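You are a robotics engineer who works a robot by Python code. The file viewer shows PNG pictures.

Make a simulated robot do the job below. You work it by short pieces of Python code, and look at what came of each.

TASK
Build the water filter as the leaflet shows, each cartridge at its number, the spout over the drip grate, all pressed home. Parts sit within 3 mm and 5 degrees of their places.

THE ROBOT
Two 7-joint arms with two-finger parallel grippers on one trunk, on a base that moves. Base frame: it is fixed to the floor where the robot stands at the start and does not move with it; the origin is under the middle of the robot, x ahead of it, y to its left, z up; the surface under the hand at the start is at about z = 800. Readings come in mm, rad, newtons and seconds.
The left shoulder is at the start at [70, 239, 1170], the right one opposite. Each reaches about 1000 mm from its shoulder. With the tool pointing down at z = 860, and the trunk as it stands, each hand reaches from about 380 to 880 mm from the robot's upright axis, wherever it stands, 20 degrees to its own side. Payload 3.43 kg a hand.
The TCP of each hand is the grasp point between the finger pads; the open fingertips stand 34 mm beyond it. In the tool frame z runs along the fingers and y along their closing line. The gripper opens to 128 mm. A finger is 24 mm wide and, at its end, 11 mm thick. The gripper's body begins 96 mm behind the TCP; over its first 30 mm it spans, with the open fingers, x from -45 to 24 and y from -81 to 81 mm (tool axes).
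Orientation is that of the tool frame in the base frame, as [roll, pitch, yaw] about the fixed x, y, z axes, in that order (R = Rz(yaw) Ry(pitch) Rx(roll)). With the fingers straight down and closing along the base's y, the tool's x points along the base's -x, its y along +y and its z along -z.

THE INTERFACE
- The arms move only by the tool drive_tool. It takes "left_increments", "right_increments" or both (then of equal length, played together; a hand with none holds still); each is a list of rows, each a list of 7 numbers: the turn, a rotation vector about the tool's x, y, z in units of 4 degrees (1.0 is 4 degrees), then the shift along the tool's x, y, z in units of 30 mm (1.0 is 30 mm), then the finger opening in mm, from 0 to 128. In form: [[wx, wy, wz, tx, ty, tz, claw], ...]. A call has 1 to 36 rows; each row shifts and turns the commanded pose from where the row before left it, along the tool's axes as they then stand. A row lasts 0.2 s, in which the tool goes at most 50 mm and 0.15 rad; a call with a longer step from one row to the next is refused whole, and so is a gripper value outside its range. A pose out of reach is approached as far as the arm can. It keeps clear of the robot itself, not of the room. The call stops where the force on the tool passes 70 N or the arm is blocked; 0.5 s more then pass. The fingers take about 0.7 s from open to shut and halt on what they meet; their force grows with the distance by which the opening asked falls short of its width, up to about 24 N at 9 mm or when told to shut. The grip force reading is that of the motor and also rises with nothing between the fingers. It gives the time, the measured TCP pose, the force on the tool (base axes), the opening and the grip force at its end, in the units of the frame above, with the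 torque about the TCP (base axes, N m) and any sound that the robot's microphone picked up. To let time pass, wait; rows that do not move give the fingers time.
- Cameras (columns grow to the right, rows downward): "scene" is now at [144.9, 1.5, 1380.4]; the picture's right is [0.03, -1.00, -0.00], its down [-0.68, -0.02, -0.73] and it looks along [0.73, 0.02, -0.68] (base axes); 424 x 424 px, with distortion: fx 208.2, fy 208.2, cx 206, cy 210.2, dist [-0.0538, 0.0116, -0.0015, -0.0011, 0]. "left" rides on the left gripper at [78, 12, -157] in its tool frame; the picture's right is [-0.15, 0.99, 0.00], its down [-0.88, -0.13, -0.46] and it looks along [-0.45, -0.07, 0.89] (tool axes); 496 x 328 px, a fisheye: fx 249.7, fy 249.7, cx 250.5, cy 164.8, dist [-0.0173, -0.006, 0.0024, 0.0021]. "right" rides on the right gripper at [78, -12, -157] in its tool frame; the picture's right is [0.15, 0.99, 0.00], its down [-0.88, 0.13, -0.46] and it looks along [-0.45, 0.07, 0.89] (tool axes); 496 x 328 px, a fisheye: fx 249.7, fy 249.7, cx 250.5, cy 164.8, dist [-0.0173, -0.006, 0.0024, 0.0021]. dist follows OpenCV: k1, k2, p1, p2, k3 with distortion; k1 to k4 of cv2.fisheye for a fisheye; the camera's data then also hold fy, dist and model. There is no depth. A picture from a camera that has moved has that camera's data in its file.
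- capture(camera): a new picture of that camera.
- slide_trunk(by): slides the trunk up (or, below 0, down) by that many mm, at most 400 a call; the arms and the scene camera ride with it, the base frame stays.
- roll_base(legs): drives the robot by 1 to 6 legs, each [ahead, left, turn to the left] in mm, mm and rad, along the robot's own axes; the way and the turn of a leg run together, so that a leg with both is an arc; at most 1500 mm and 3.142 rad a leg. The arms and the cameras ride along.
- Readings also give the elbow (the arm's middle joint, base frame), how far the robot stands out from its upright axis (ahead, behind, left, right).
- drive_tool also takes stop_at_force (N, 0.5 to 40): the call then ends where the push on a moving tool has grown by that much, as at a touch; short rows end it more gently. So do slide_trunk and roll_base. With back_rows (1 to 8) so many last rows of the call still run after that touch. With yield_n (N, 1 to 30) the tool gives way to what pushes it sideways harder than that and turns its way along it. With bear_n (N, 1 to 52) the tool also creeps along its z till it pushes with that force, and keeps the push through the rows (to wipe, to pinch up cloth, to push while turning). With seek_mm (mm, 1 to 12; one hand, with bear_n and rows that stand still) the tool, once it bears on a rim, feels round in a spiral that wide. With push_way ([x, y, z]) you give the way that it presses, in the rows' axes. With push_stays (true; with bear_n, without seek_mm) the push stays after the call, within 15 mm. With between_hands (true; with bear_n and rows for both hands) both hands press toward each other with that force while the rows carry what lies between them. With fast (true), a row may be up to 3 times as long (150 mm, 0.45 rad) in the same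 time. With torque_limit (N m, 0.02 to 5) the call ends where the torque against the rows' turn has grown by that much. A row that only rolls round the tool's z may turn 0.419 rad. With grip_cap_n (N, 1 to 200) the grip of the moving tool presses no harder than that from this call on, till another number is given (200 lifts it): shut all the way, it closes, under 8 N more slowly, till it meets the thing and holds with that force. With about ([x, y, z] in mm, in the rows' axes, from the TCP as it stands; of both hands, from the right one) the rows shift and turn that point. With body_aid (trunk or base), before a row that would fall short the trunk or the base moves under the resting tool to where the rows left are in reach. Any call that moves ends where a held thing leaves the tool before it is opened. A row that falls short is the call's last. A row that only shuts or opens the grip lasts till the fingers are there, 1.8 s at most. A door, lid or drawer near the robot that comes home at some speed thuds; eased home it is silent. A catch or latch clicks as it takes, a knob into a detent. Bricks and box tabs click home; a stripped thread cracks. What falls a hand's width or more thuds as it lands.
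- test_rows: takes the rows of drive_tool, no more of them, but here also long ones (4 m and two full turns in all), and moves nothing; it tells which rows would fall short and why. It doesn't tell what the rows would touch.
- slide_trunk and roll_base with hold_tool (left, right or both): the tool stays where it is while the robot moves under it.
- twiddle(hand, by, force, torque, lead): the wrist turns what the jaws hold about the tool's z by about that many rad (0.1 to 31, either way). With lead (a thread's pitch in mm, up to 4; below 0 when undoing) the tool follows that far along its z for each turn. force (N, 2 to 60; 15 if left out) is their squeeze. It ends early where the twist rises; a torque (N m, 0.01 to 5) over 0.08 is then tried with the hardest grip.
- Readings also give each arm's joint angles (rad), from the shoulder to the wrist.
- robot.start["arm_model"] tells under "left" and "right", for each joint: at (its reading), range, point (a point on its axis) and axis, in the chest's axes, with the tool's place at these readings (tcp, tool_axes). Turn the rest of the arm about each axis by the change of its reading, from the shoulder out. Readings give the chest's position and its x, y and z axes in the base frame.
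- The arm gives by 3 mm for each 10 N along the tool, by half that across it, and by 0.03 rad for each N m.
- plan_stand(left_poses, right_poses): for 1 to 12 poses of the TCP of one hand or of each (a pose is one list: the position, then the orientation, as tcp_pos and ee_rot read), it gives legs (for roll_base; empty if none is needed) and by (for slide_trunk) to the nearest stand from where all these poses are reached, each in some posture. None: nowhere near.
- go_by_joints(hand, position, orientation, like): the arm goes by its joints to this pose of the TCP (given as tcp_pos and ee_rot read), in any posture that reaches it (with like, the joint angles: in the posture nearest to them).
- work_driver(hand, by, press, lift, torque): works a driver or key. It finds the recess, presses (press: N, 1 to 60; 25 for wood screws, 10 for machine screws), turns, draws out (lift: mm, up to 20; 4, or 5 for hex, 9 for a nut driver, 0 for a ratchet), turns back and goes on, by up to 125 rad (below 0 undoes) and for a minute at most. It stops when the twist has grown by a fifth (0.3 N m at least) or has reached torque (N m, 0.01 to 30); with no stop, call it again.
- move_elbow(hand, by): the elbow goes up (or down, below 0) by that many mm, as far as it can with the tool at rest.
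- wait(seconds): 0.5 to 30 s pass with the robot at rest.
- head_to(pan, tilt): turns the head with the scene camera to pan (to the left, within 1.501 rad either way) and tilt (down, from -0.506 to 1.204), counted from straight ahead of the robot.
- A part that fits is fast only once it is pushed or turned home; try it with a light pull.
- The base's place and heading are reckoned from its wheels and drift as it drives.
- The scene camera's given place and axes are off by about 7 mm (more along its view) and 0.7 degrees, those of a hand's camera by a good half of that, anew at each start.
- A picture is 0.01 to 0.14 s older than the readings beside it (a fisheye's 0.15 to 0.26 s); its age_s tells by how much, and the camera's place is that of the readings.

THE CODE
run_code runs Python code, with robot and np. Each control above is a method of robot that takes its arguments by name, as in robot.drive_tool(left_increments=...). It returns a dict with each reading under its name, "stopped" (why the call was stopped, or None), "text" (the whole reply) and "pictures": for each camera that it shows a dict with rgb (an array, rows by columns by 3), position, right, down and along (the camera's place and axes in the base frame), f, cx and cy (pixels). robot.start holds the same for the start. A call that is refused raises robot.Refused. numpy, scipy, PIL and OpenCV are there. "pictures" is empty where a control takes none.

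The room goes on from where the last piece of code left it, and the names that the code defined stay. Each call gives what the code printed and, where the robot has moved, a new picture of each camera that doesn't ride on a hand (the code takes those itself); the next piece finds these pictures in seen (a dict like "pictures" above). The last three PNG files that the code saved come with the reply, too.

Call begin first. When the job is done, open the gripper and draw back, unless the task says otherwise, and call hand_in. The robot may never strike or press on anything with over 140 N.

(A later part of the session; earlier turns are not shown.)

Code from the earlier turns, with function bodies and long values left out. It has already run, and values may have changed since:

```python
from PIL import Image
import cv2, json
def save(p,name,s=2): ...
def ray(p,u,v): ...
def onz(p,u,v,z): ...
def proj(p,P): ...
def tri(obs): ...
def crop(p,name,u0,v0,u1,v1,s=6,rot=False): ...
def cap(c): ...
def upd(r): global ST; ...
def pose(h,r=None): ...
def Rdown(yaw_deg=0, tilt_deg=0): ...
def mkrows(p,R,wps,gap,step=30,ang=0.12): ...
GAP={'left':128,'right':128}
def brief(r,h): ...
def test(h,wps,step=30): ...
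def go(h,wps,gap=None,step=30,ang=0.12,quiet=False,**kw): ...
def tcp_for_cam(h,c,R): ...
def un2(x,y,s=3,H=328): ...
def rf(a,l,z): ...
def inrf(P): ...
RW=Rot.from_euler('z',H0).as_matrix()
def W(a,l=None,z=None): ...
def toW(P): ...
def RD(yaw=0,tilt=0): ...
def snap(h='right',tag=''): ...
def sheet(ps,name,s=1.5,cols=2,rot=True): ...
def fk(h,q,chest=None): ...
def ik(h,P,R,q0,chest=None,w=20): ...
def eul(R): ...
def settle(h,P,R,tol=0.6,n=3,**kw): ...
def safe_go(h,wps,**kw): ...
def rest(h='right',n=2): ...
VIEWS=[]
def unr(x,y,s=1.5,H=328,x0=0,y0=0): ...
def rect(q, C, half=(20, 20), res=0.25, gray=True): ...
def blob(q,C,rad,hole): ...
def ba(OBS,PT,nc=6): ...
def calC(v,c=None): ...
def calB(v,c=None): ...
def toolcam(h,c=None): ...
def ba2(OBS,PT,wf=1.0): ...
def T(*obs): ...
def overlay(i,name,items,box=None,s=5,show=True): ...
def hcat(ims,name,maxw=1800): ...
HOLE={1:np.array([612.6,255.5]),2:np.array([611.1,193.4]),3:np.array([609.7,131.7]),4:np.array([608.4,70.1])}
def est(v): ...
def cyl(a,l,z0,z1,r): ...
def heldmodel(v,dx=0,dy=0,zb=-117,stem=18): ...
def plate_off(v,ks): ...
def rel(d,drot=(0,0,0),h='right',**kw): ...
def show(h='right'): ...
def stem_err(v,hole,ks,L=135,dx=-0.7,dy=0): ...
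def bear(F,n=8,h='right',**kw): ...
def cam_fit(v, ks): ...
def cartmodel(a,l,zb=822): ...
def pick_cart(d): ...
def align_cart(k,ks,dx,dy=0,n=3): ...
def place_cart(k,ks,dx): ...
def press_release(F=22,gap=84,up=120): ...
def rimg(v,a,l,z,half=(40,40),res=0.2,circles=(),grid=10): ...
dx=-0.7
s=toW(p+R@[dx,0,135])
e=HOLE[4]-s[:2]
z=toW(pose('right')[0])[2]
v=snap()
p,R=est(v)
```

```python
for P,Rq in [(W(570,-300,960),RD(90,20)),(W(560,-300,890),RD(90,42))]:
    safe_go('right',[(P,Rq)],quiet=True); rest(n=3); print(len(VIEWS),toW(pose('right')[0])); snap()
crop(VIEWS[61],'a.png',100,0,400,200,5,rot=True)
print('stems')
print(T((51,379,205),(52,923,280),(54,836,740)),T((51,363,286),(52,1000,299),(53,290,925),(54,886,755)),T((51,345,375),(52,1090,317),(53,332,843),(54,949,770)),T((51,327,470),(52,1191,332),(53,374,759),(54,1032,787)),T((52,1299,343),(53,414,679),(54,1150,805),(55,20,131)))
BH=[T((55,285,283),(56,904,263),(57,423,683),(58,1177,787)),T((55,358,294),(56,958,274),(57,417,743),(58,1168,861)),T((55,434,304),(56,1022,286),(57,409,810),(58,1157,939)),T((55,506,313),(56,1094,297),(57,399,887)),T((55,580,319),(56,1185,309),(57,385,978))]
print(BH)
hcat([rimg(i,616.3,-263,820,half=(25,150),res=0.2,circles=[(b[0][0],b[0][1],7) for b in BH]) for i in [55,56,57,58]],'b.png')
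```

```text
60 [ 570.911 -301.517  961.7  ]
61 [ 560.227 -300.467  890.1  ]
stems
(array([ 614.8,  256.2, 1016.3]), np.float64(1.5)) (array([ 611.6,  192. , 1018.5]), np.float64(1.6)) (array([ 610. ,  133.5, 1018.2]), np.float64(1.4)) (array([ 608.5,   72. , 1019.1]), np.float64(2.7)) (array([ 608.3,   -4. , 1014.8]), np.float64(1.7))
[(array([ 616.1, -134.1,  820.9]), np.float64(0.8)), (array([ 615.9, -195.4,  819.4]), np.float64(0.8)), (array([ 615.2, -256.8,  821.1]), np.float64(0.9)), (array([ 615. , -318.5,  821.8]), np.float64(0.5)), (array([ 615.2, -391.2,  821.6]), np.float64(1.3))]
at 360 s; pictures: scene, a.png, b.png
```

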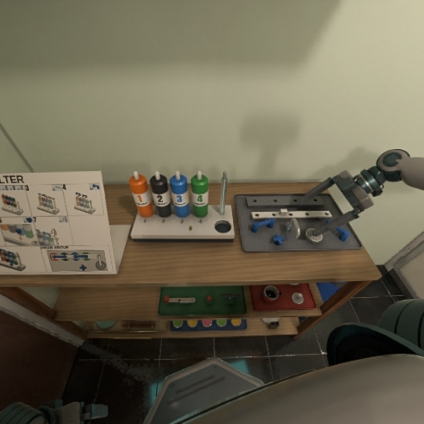

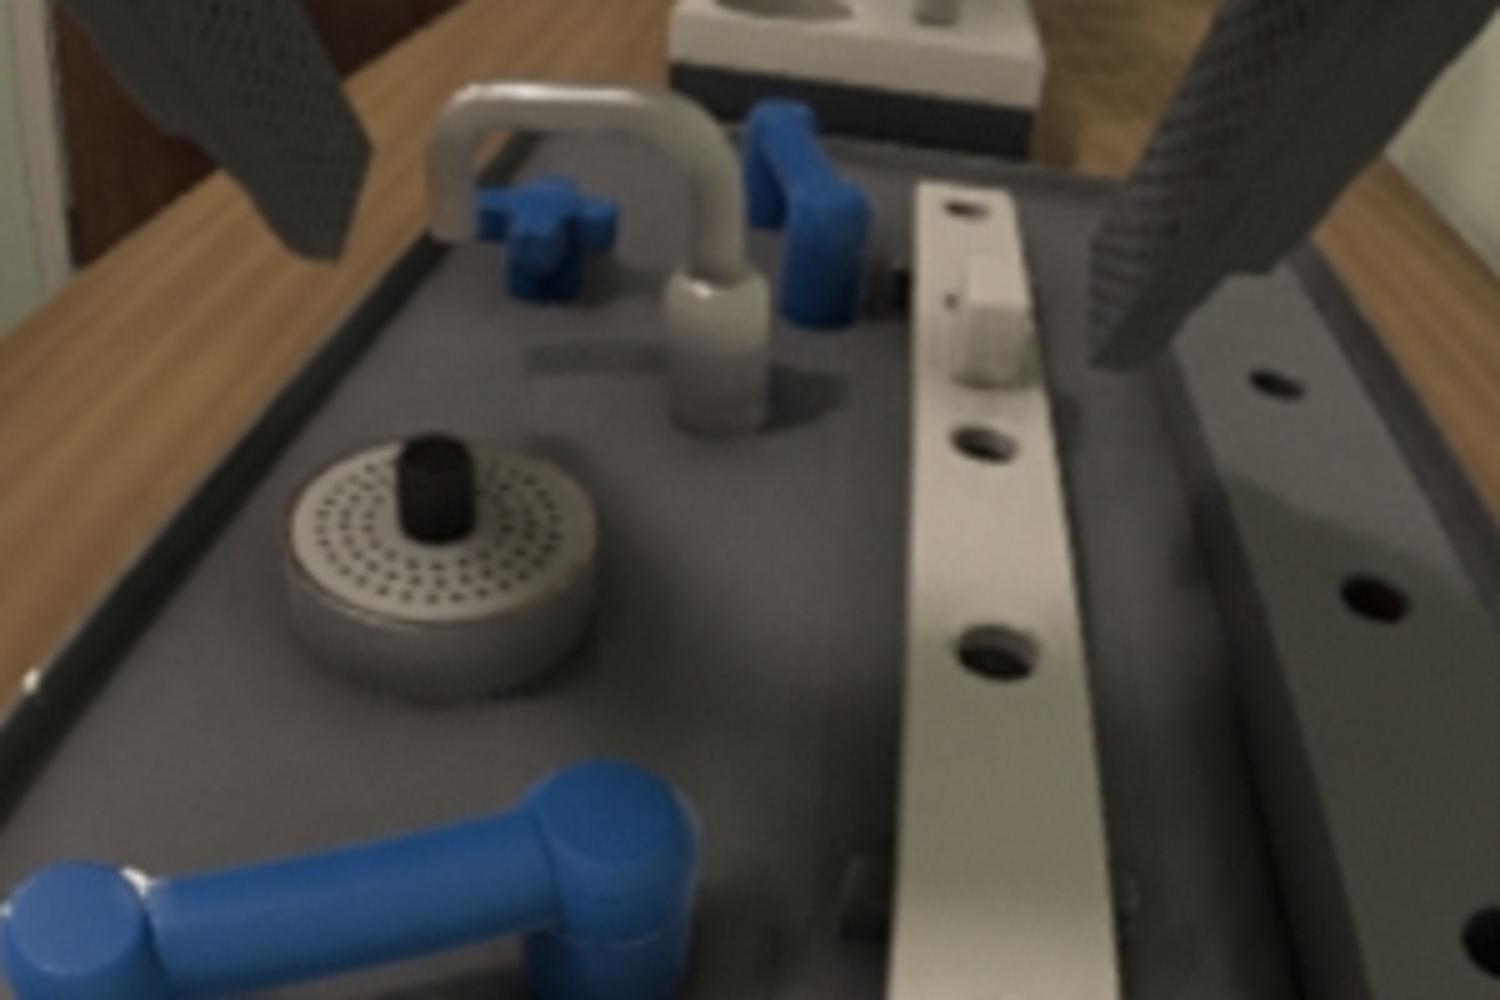

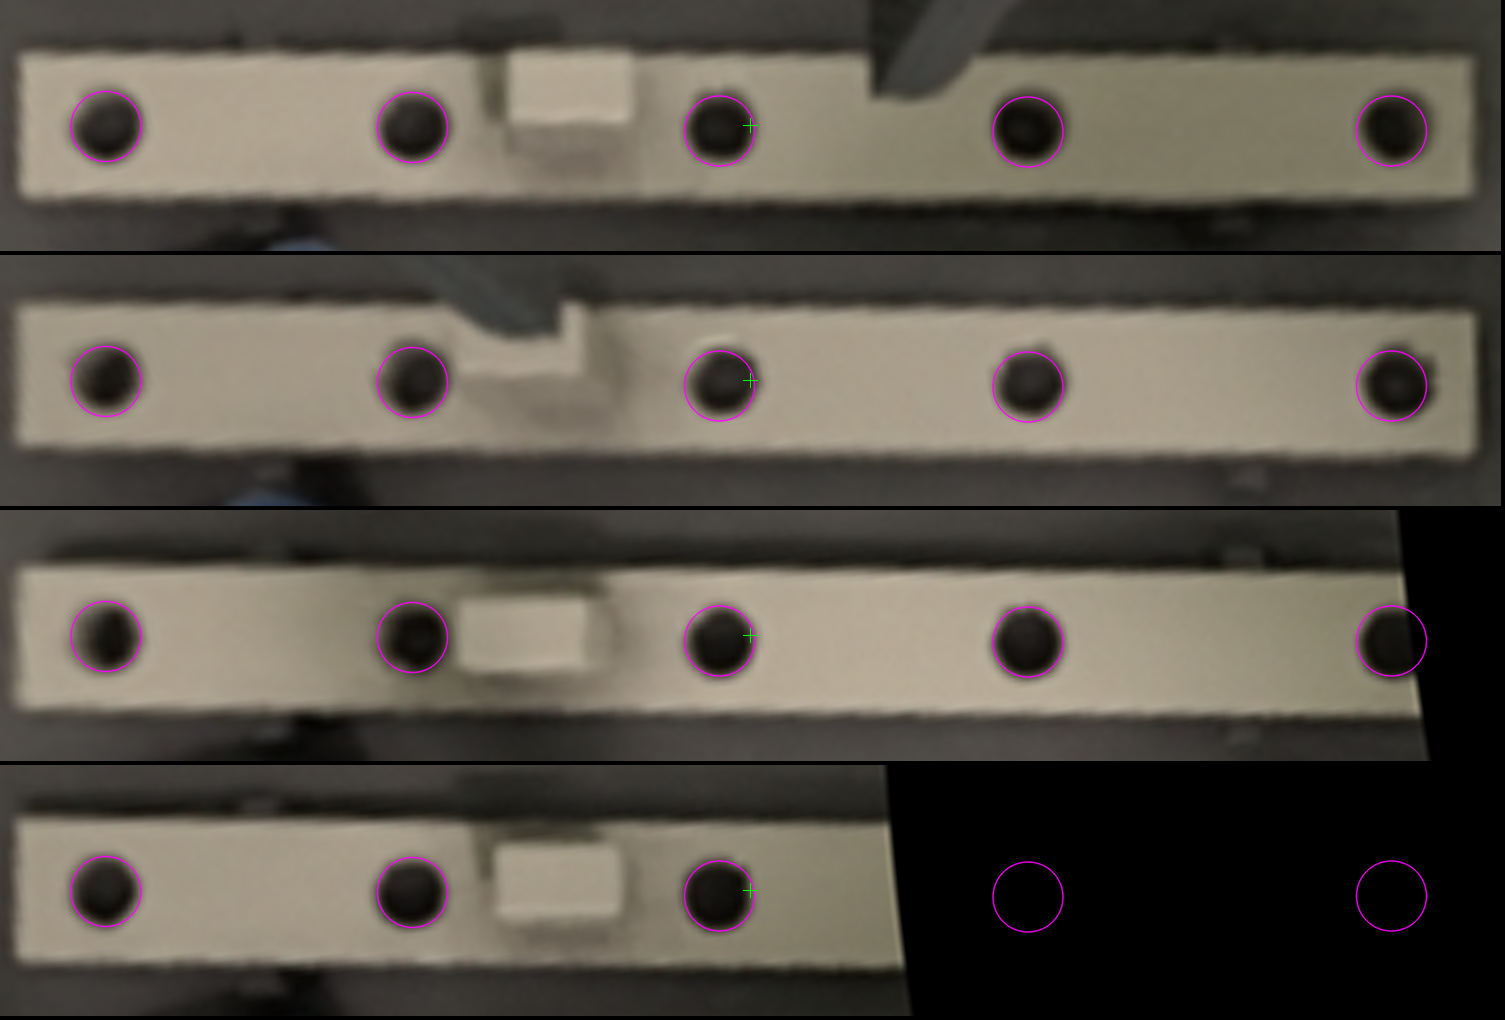

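```python
STEM=[(612.7,255.5),(611.3,193.7),(609.9,131.9),(608.6,70.1),(607.0,-3.6)]
ims=[]
for i in [51,52,53,54]:
    ims.append(rimg(i,610,126,1016,half=(18,150),res=0.2,circles=[(a,l,6) for a,l in STEM]))
hcat(ims,'b.png')
def box(a,l,z0,z1,ha,hl,yaw=0):
    c,s=np.cos(yaw),np.sin(yaw); out=[]
    for z in (z0,z1): out.append(('p',[[a+c*x-s*y,l+s*x+c*y,z] for x,y in [(ha,hl),(ha,-hl),(-ha,-hl),(-ha,hl),(ha,hl)]]))
    return out
it=box(615.6,-226,820.5,838.5,7,11.5)
hcat([overlay(i,None,it,s=8) for i in [55,56,57,58,59,60,61]],'o.png')
```

```text
at 360 s; pictures: b.png, o.png
```

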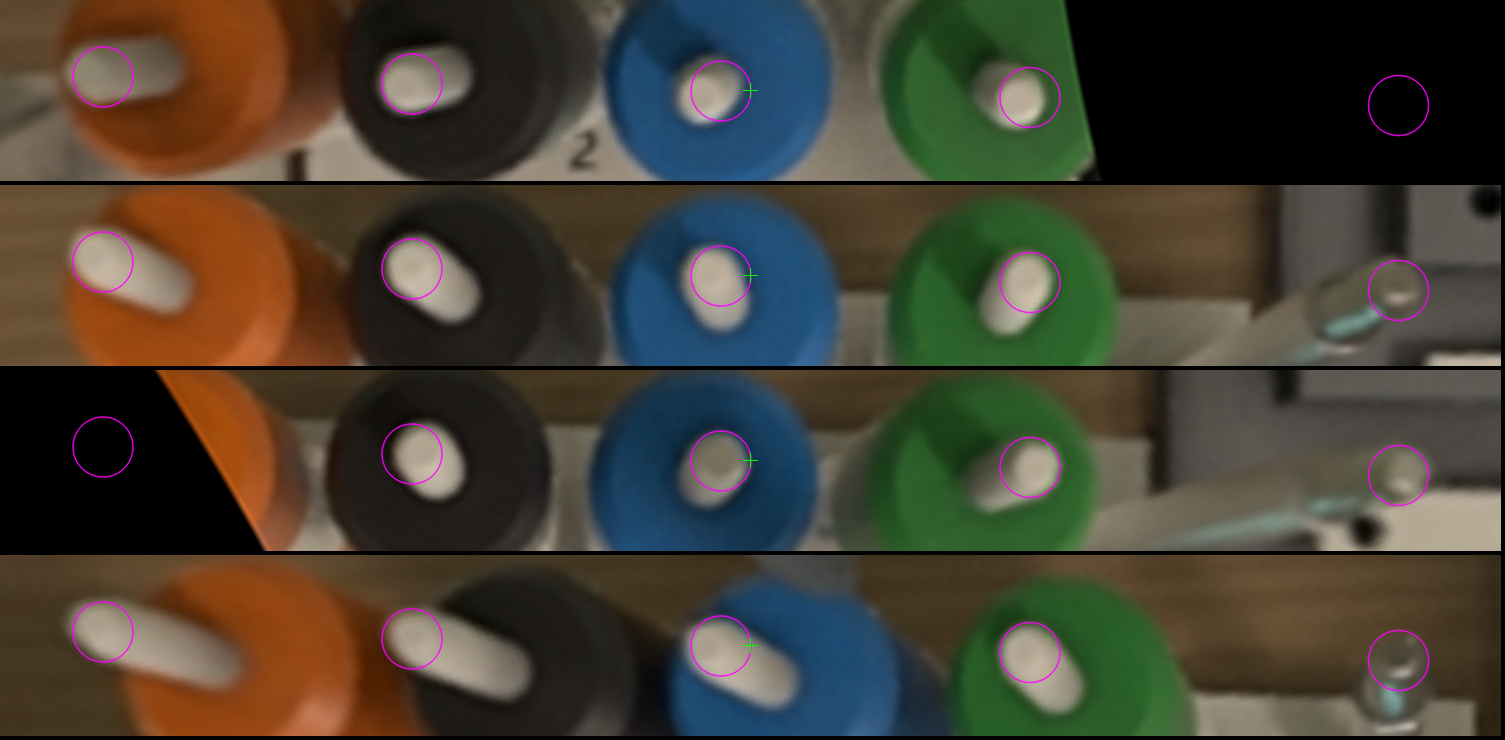

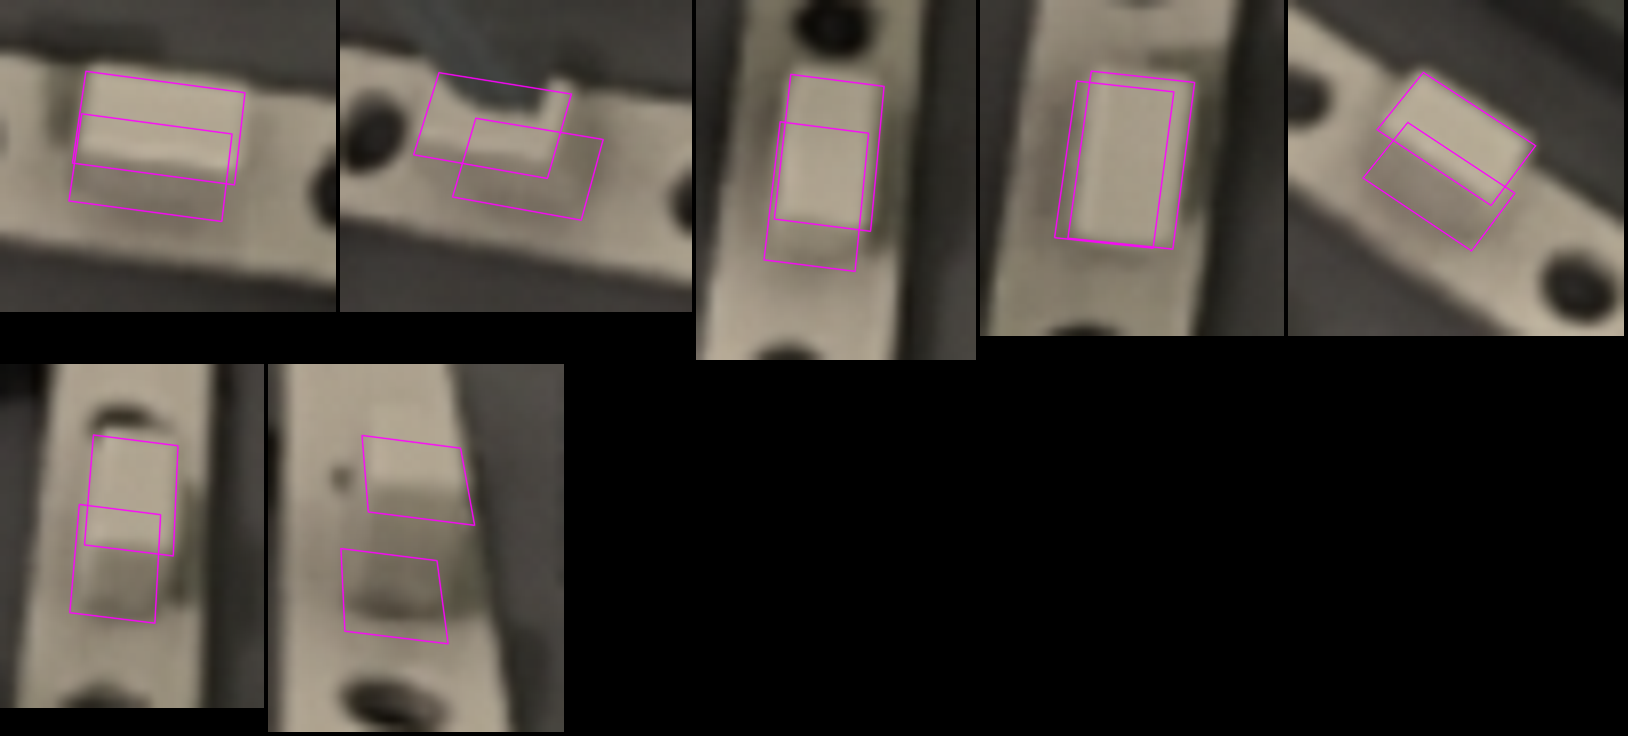

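```python
YB=-0.22
safe_go('right',[(W(600,-260,960),RD(90,10)),(W(615.7,-226,920),RD(90+YB))],gap=24,quiet=True); rest()
go('right',[(W(615.7,-226,885),RD(90+YB))],quiet=True,step=10); rest(); show()
v=snap(); print(toW(est(v)[0]))
BHm=[(616.1,-134.1),(615.8,-195.6),(615.5,-257.1),(615.2,-318.6),(615.0,-391.5)]
hcat([overlay(v,None,box(615.7,-226,821,841.5,7,11)+[('c',a,l,821,7) for a,l in BHm[:4]],box=(190,0,330,220),s=4),rimg(v,615.5,-280,821,half=(25,70),circles=[(a,l,7) for a,l in BHm])],'o.png')
```

```text
W [ 613.402 -225.211  886.4  ] F [ 0.143 -0.244  0.4  ] M [ 0.021 -0.037 -0.04 ] gap 23.8 tilt [0.003 0.001] | None []
[ 613.68  -225.533  885.469]
at 364 s; pictures: scene, o.png
```

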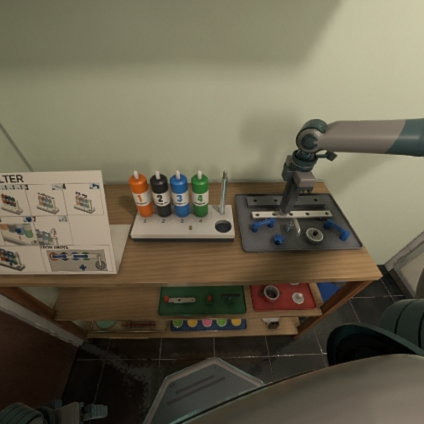

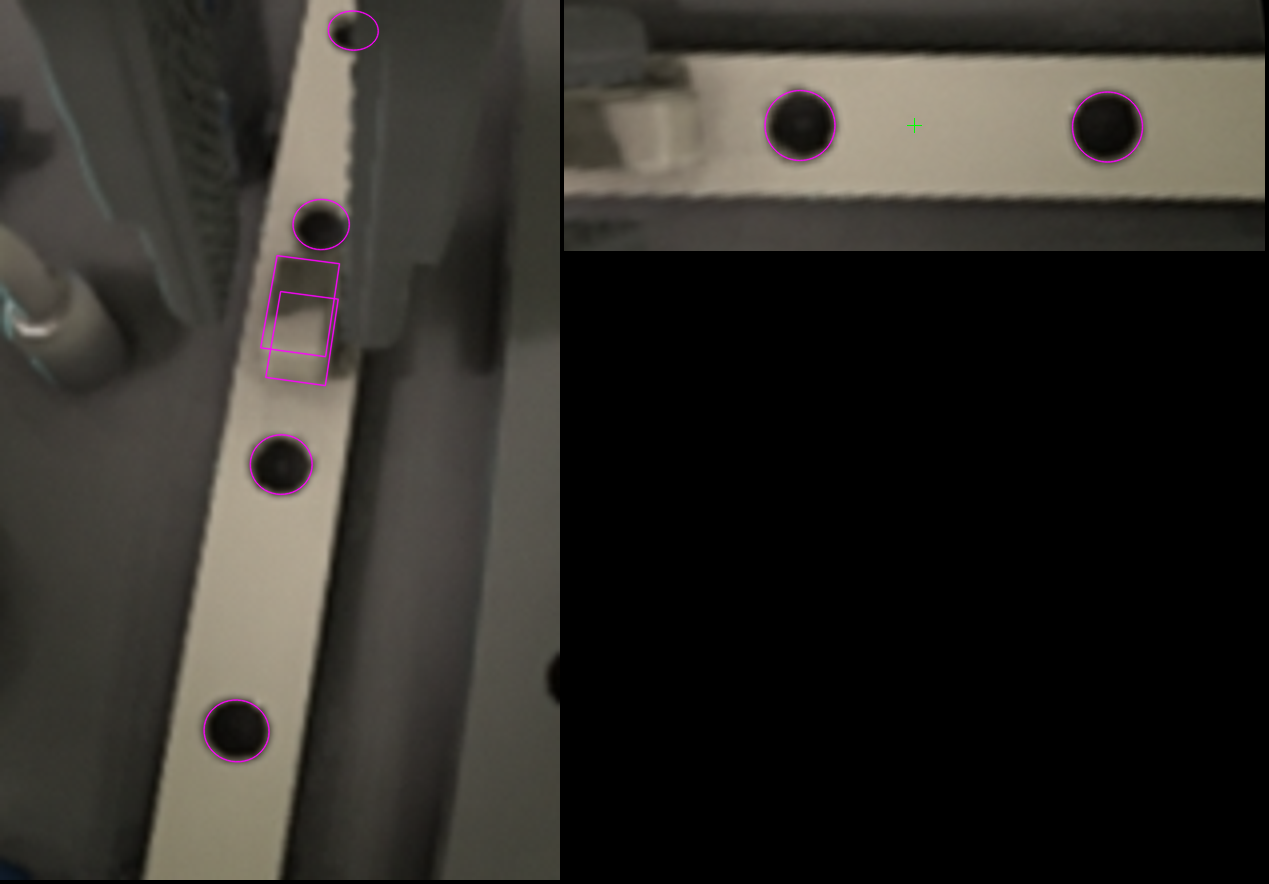

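```python
rel([1.8,-0.6,-18],step=6,stop_at_force=3); rest(); show()
rel([0,0,-18],step=1.5,stop_at_force=2.5); show()
zt=toW(pose('right')[0])[2]
if 851<zt<861:
    rel([0,0,0.5]); GAP['right']=0; rest(n=4); show()
    vb0=snap()
    rel([0,0,30],step=4,stop_at_force=10); rest(); show()
    vb1=snap()
    def intool(v,zt,x0=60,half=(25,75),res=0.2,circ=()):
        # rectify on the tool-frame plane z=zt; rows = +y(tool) down, cols = +x(tool)
        tc=toolcam('right'); y=np.arange(-half[0],half[0]+1e-6,res); x=np.arange(x0-half[1],x0+half[1]+1e-6,res)
        Y,X=np.meshgrid(y,x,indexing='ij'); uv=proj(tc,np.stack([X,Y,np.full_like(X,zt)],-1)).astype(np.float32)
        im=cv2.remap(v['rgb'],uv[...,0],uv[...,1],cv2.INTER_CUBIC)
        raw=im.copy()
        for (cx,cy,r) in circ: cv2.circle(im,(int((cx-x[0])/res*16),int((cy-y[0])/res*16)),int(r/res*16),(255,0,255),1,cv2.LINE_AA,4)
        return Image.fromarray(im),raw,X,Y
    hcat([intool(v,35,circ=[(30.75,0,7),(92.25,0,7)])[0] for v in (vb0,vb1)],'o.png')
```

```text
W [ 614.583 -225.832  869.2  ] F [-0.585 -0.26   0.4  ] M [ 0.048 -0.013 -0.03 ] gap 23.8 tilt [0.003 0.001] | None []
right t 368.3 pos [ 644.4 -190.5  855.9] rot [-3.139  0.001 -1.321] F [-0.3, -0.4, 0.6] M [0.02, 0.02, -0.01] gap 23.8 gf 0.1 elb [509.8, -484.0, 1199.6] stop stopped in row 11 (right hand): the force on the tool changed by as much as was asked; the commanded pose now lies on the row's line, as far along as the tool got
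    ["right joints allow a turn about the tool's z of: [3.491, -2.443]", "stopped in row 11 (right hand): the force on the tool changed by as much as was asked; the commanded pose now lies on the row's line, as far along as the tool got"]
W [ 617.606 -226.523  855.9  ] F [-0.392 -0.311  0.6  ] M [ 0.024  0.014 -0.01 ] gap 23.8 tilt [0.003 0.001] | stopped in row 11 (right hand): the force on the tool changed by as much as was asked; the commanded pose now lies on the row's line, as far along as the tool got []
W [ 616.787 -226.101  856.4  ] F [0.585 0.26  0.7  ] M [-0.012 -0.007 -0.03 ] gap 13.3 tilt [0.001 0.001] | None []
W [ 616.685 -226.488  884.5  ] F [ 0.117 -0.341 -1.   ] M [-0.007  0.012  0.   ] gap 13.3 tilt [0.001 0.001] | None []
at 372 s; pictures: scene, o.png
```

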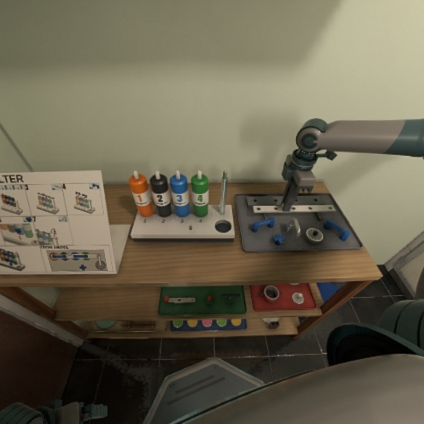

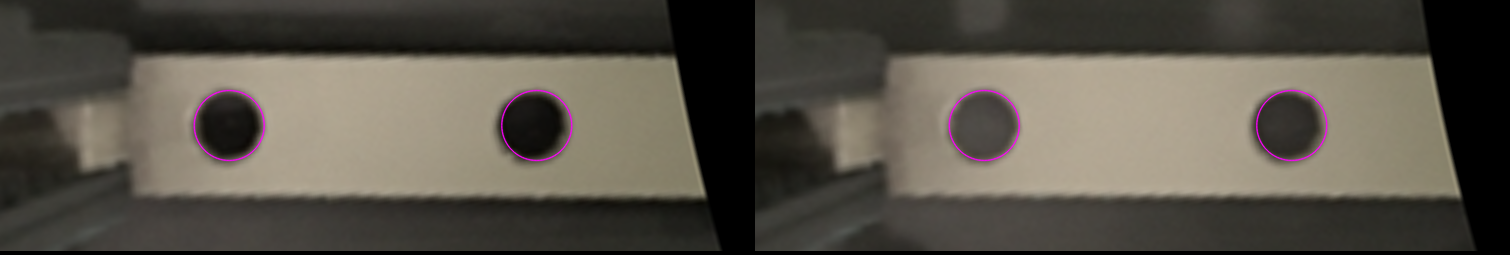

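```python
YS=-1.0
safe_go('right',[(W(616,-226,1085),RD(90)),(W(610.7,162.8,1085),RD(90+YS))],quiet=True); rest()
go('right',[(W(610.7,162.8,1068),RD(90+YS))],quiet=True,step=4,stop_at_force=3); rest(); show()
def barview(v,name='o.png'):
    p,R=est(v); print('tcp',toW(p),'yaw',np.degrees(np.arctan2(*(R[:,0]@RW)[[0,1]]*[1,-1])),'x-axis dz',R[2,0])
    hs=[toW(p+R@[x,0.15+0.005*x,41]) for x in (-92.5,-31,30.5,92,165.5)]; print(np.array(hs)-[[a,l,1018] for a,l in STEM])
    zt=p[2]-1018
    st=[(R.T@(W(a,l,1018)-p)) for a,l in STEM[2:4]]
    hcat([intool(v,35,circ=[(30.6,0.3,7),(91.5,0.6,7)],res=0.1)[0],intool(v,zt,circ=[(s[0],s[1],4) for s in st],res=0.1)[0]],name)
v=snap(); barview(v)
```

```text
W [ 612.391  162.789 1065.7  ] F [ 0.244  0.143 -1.2  ] M [ 0.007 -0.012 -0.02 ] gap 13.3 tilt [0.007 0.006] | None []
tcp [ 612.435  162.408 1065.469] yaw -0.8436804805620779 x-axis dz -0.005656777269162589
[[ 1.665 -0.38   6.996]
 [ 1.852 -0.068  6.646]
 [ 2.039  0.244  6.296]
 [ 2.126  0.557  5.946]
 [ 2.276  0.771  5.528]]
at 380 s; pictures: scene, o.png
```

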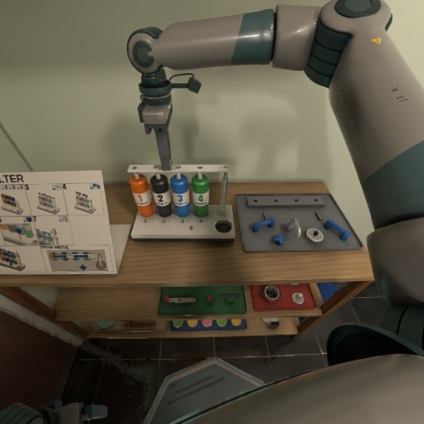

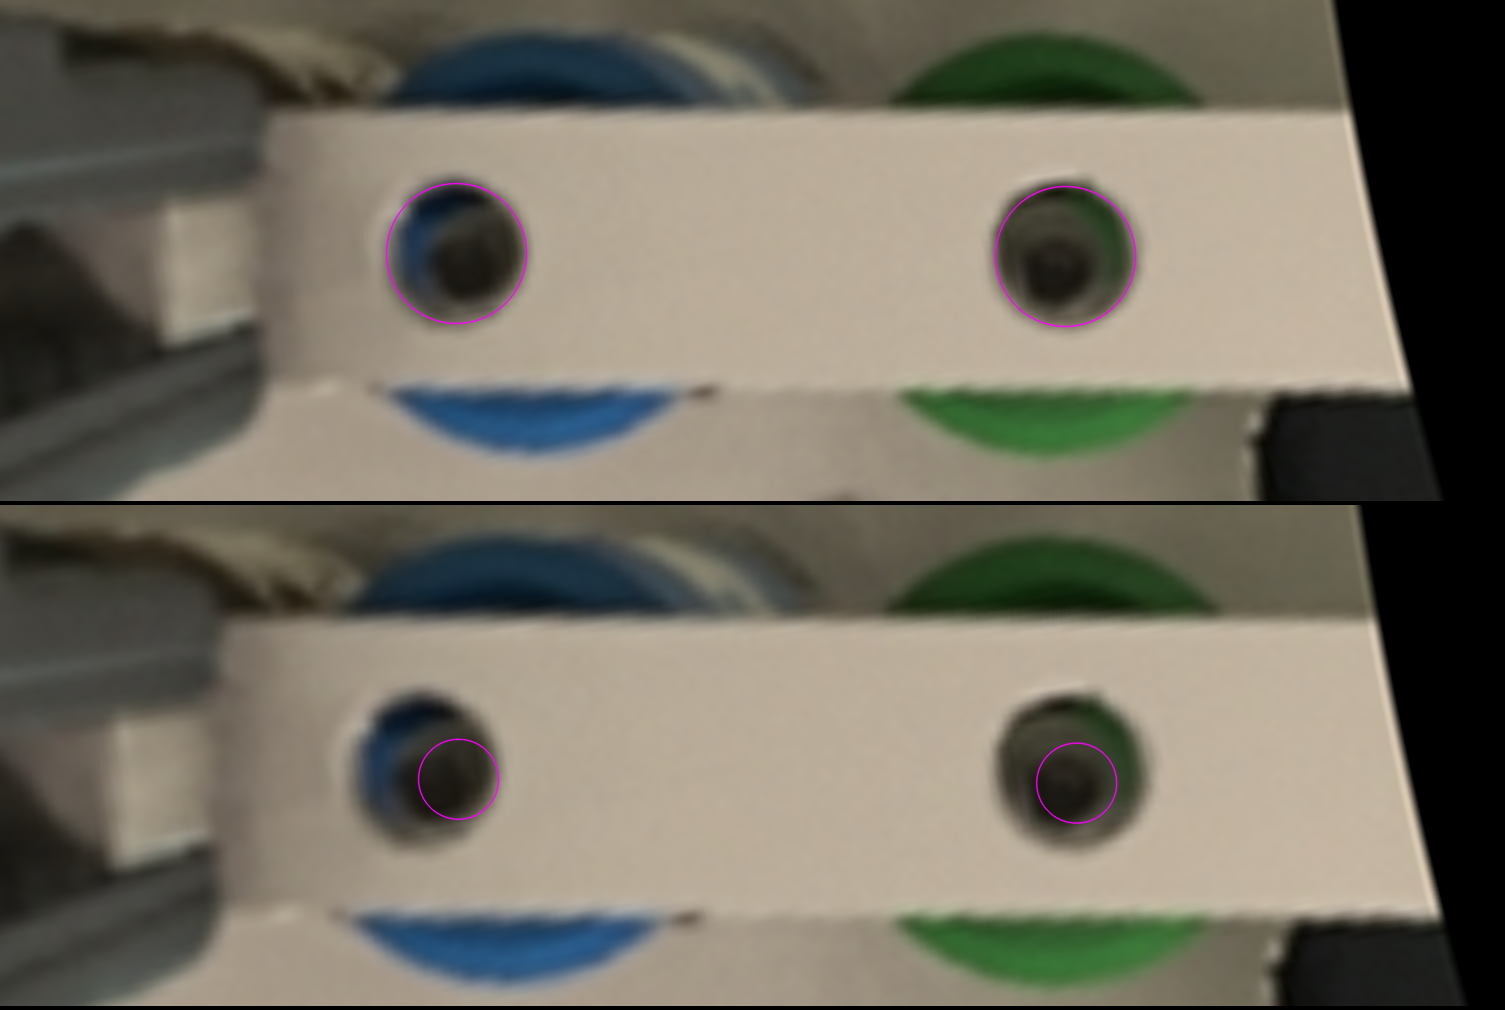

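```python
p=toW(pose('right')[0])
go('right',[(W(p+[-2.4,1.3,-3]),RD(90+YS-0.1))],quiet=True,step=2,stop_at_force=3); rest(); show()
v=snap(); barview(v)
```

```text
W [ 610.935  162.758 1062.   ] F [ 1.186 -0.208 -1.   ] M [ 0.01  -0.003  0.01 ] gap 13.3 tilt [-0.006 -0.006] | None []
tcp [ 611.001  162.752 1062.503] yaw -1.353953260975507 x-axis dz 0.005466296144236387
[[ 0.576 -0.501  2.996]
 [ 0.216 -0.176  3.334]
 [-0.145  0.149  3.672]
 [-0.605  0.475  4.01 ]
 [-1.11   0.705  4.414]]
at 381 s; pictures: scene, o.png
```

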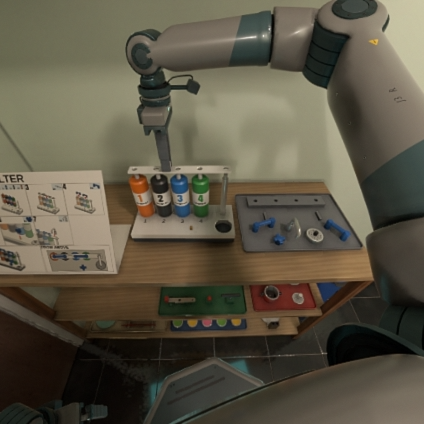

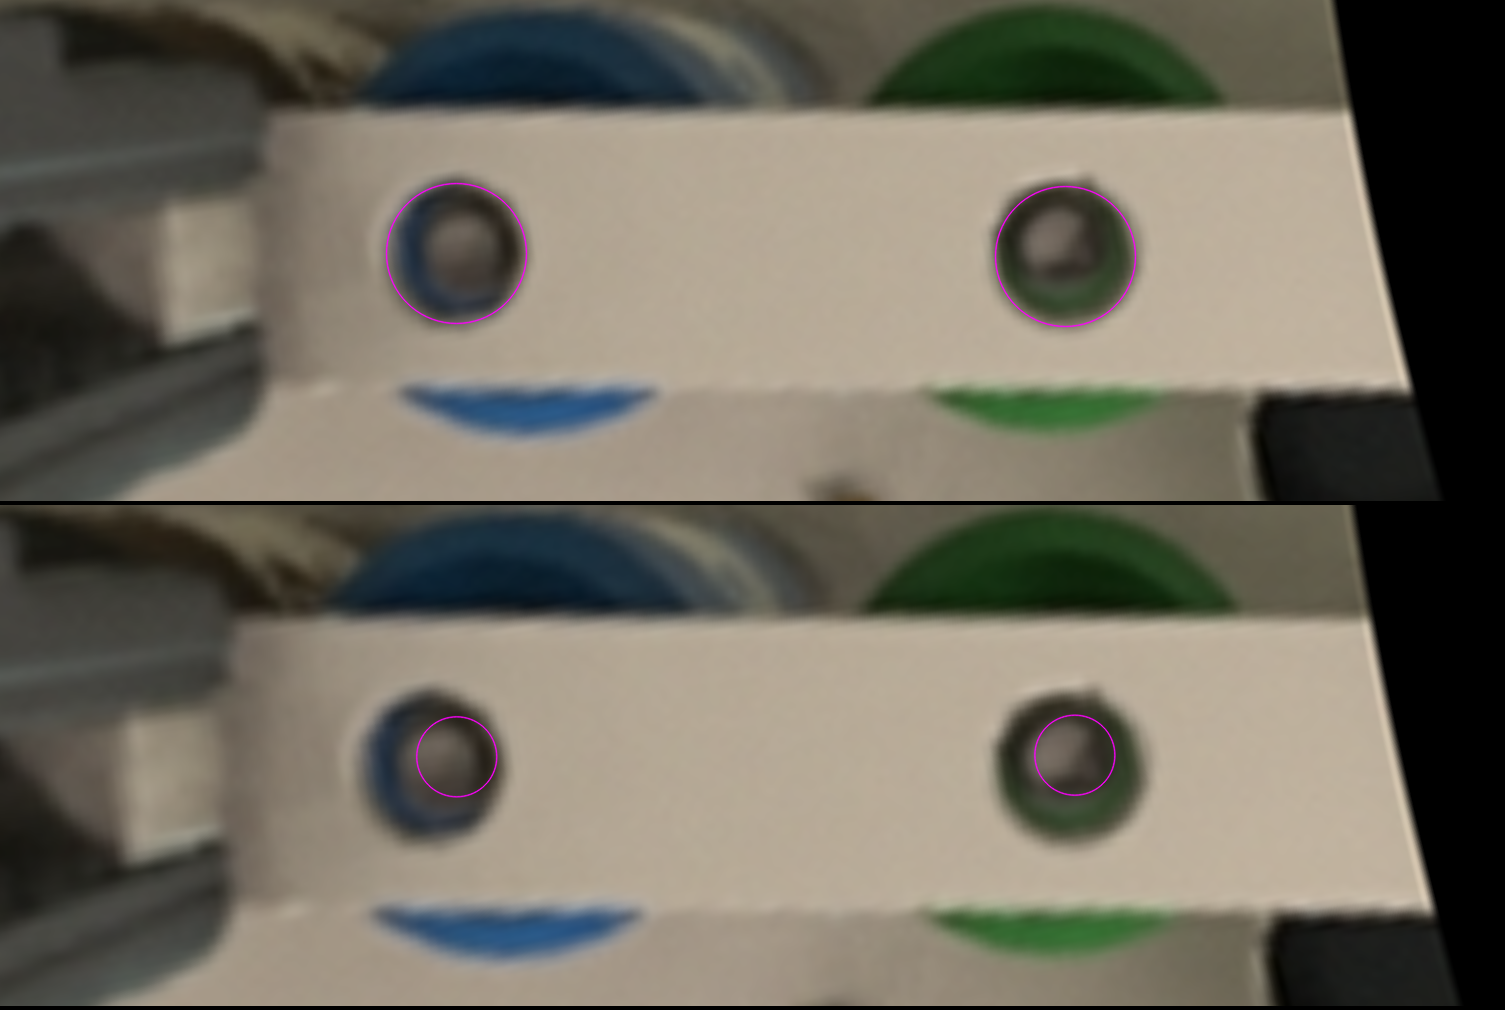

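```python
rel([0,0.7,-1.5],(0.002,-0.002,0.005),step=2,stop_at_force=3); rest(); show()
r=rel([0,0,-35],step=1.0,stop_at_force=4); show()
v=snap(); barview(v)
```

```text
W [ 609.637  163.719 1061.6  ] F [-0.229 -0.87  -0.4  ] M [ 0.031 -0.039  0.   ] gap 13.3 tilt [-0.006 -0.006] | None []
right t 388.6 pos [ 537.2  184.2 1036.7] rot [ 3.136  0.001 -1.332] F [1.2, -2.7, -0.2] M [0.01, -0.04, -0.06] gap 13.3 gf 23.7 elb [539.3, -155.7, 1312.7] stop stopped in row 29 (right hand): the force on the tool changed by as much as was asked; the commanded pose now lies on the row's line, as far along as the tool got
    ["right joints allow a turn about the tool's z of: [3.491, -2.793]", "stopped in row 29 (right hand): the force on the tool changed by as much as was asked; the commanded pose now lies on the row's line, as far along as the tool got"]
W [ 609.169  163.119 1036.7  ] F [ 0.474 -2.916 -0.2  ] M [-0.    -0.041 -0.06 ] gap 13.3 tilt [-0.006  0.001] | stopped in row 29 (right hand): the force on the tool changed by as much as was asked; the commanded pose now lies on the row's line, as far along as the tool got []
tcp [ 609.745  162.989 1036.537] yaw -1.054468262564379 x-axis dz -0.0009200524989224999
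[[ -1.14    0.009 -22.379]
 [ -1.179   0.325 -22.434]
 [ -1.219   0.641 -22.489]
 [ -1.358   0.957 -22.544]
 [ -1.478   1.177 -22.61 ]]
at 389 s; pictures: scene, o.png
```

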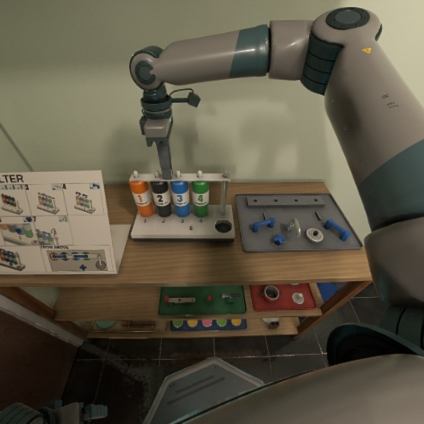

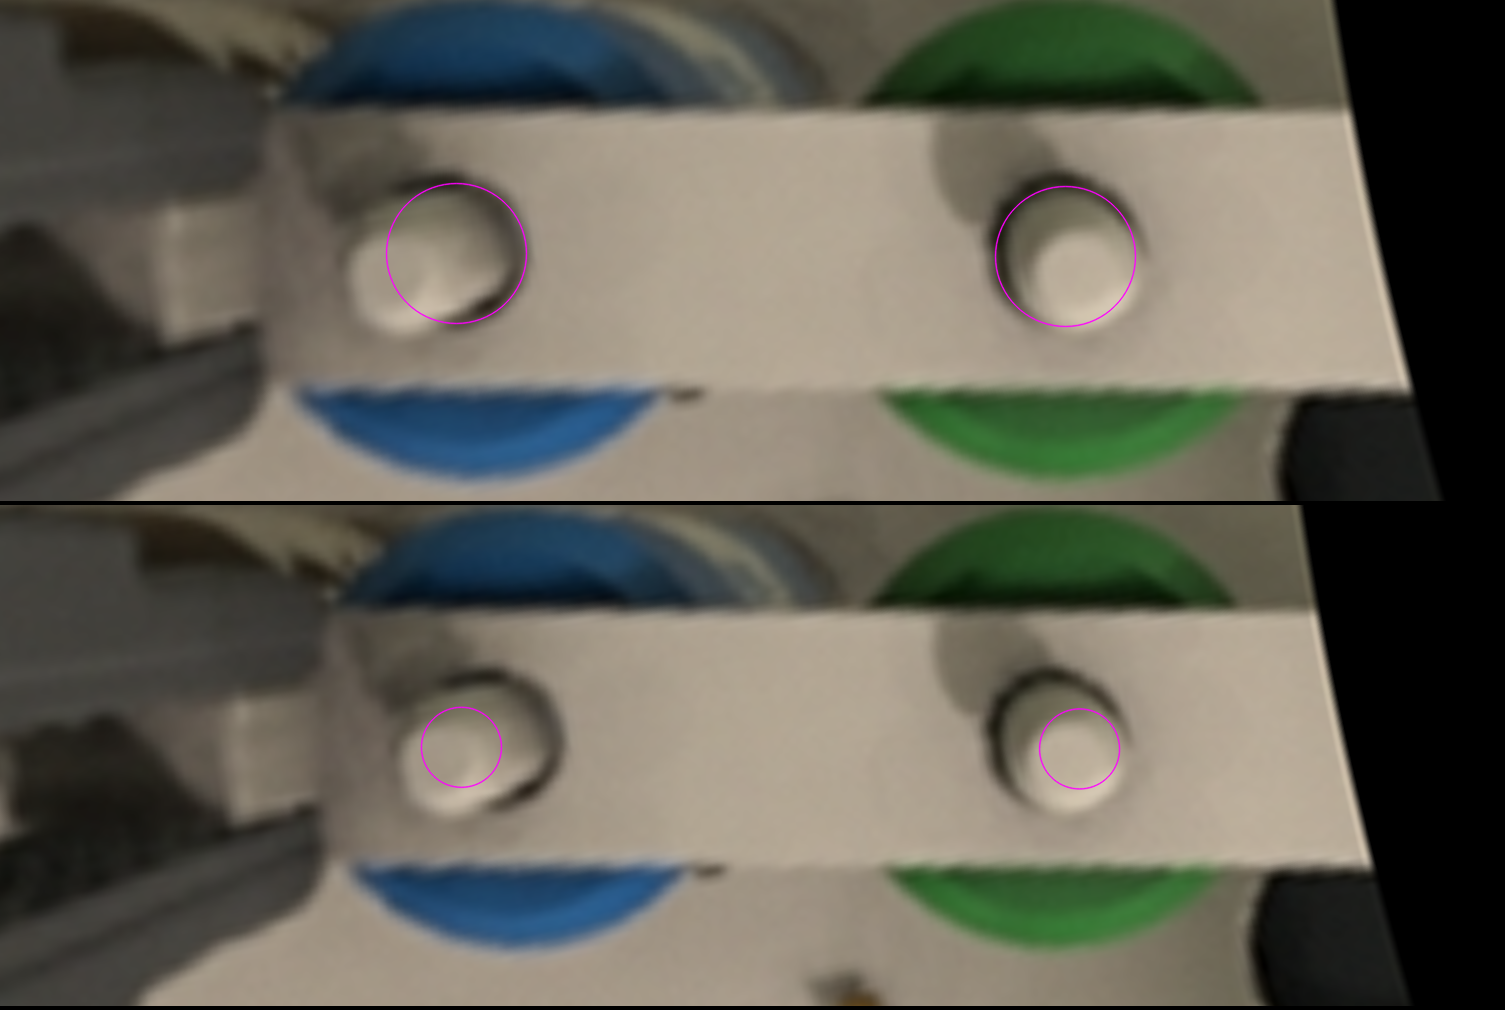

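```python
r=bear(12,n=6)
r=bear(24,n=10)
v=snap(); barview(v)
```

```text
W [ 608.975  163.17  1036.6  ] F [ 0.694 -4.835 11.6  ] M [-0.072 -0.116 -0.05 ] gap 13.3 tilt [-0.    -0.001] | None []
W [ 608.812  163.729 1036.2  ] F [-0.141 -5.65  22.5  ] M [-0.151 -0.064  0.   ] gap 13.3 tilt [0.003 0.002] | None []
tcp [ 609.217  163.512 1035.904] yaw -1.0812348348383192 x-axis dz -0.00232485545036971
[[ -1.332   0.583 -22.88 ]
 [ -1.4     0.9   -23.023]
 [ -1.468   1.217 -23.167]
 [ -1.636   1.534 -23.311]
 [ -1.79    1.754 -23.482]]
at 392 s; pictures: scene, o.png
```

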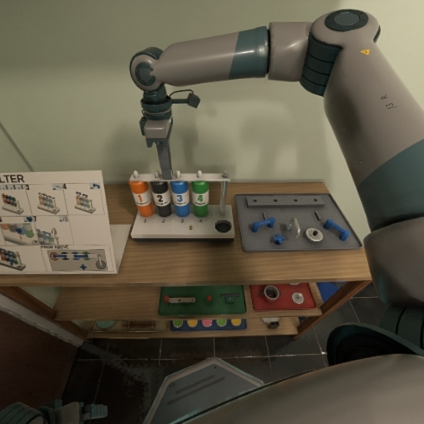

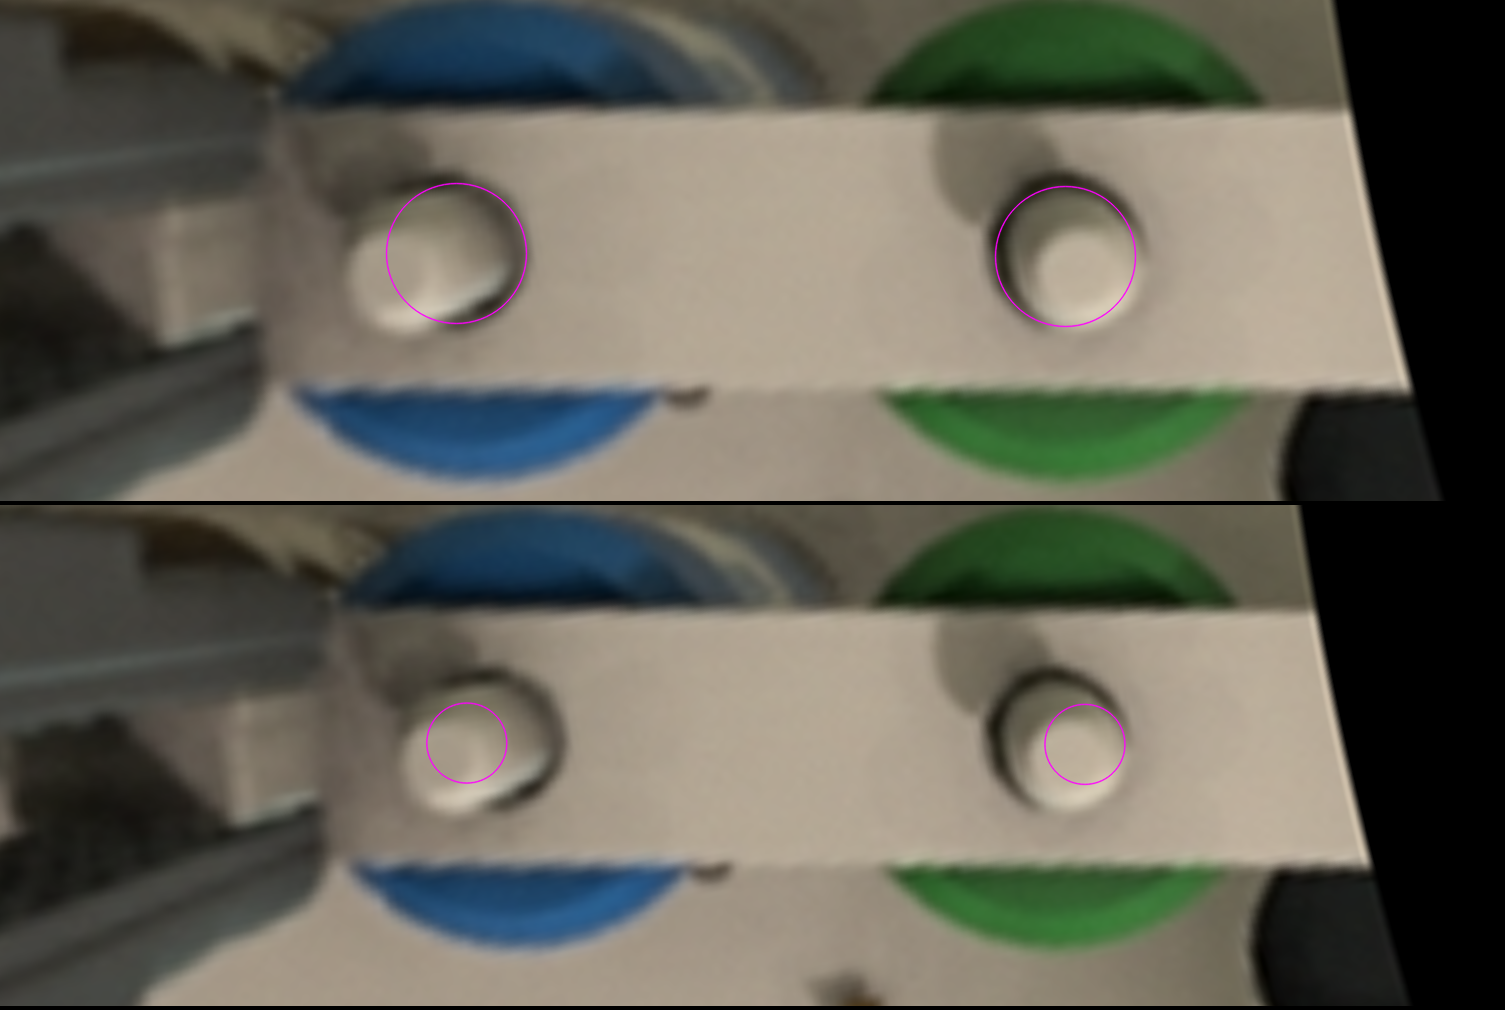

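```python
r=bear(2,n=5)
GAP['right']=28; rest(n=3); show()
rel([0,0,50],step=8,stop_at_force=5); show()
GAP['right']=128
for P,Rq in [(W(560,130,1100),RD(20,15)),(W(520,120,1060),RD(0,50))]:
    safe_go('right',[(P,Rq)],quiet=True); rest(n=3); print(len(VIEWS),toW(pose('right')[0])); v=snap()
crop(v,'a.png',50,0,450,220,4,rot=True)
```

```text
W [ 609.25   163.821 1036.3  ] F [-0.065 -3.395  1.8  ] M [ 0.036 -0.061 -0.07 ] gap 13.3 tilt [-0.004  0.003] | None []
W [ 608.96   163.897 1036.7  ] F [ 0.336 -0.295  0.3  ] M [-0.029  0.008 -0.01 ] gap 27.9 tilt [-0.005  0.   ] | None []
W [ 609.138  164.574 1084.5  ] F [-0.346 -0.529 -0.4  ] M [ 0.03   0.034 -0.03 ] gap 27.9 tilt [-0.005  0.   ] | None []
69 [ 560.693  129.744 1099.9  ]
70 [ 519.275  120.467 1061.3  ]
at 403 s; pictures: scene, a.png
```

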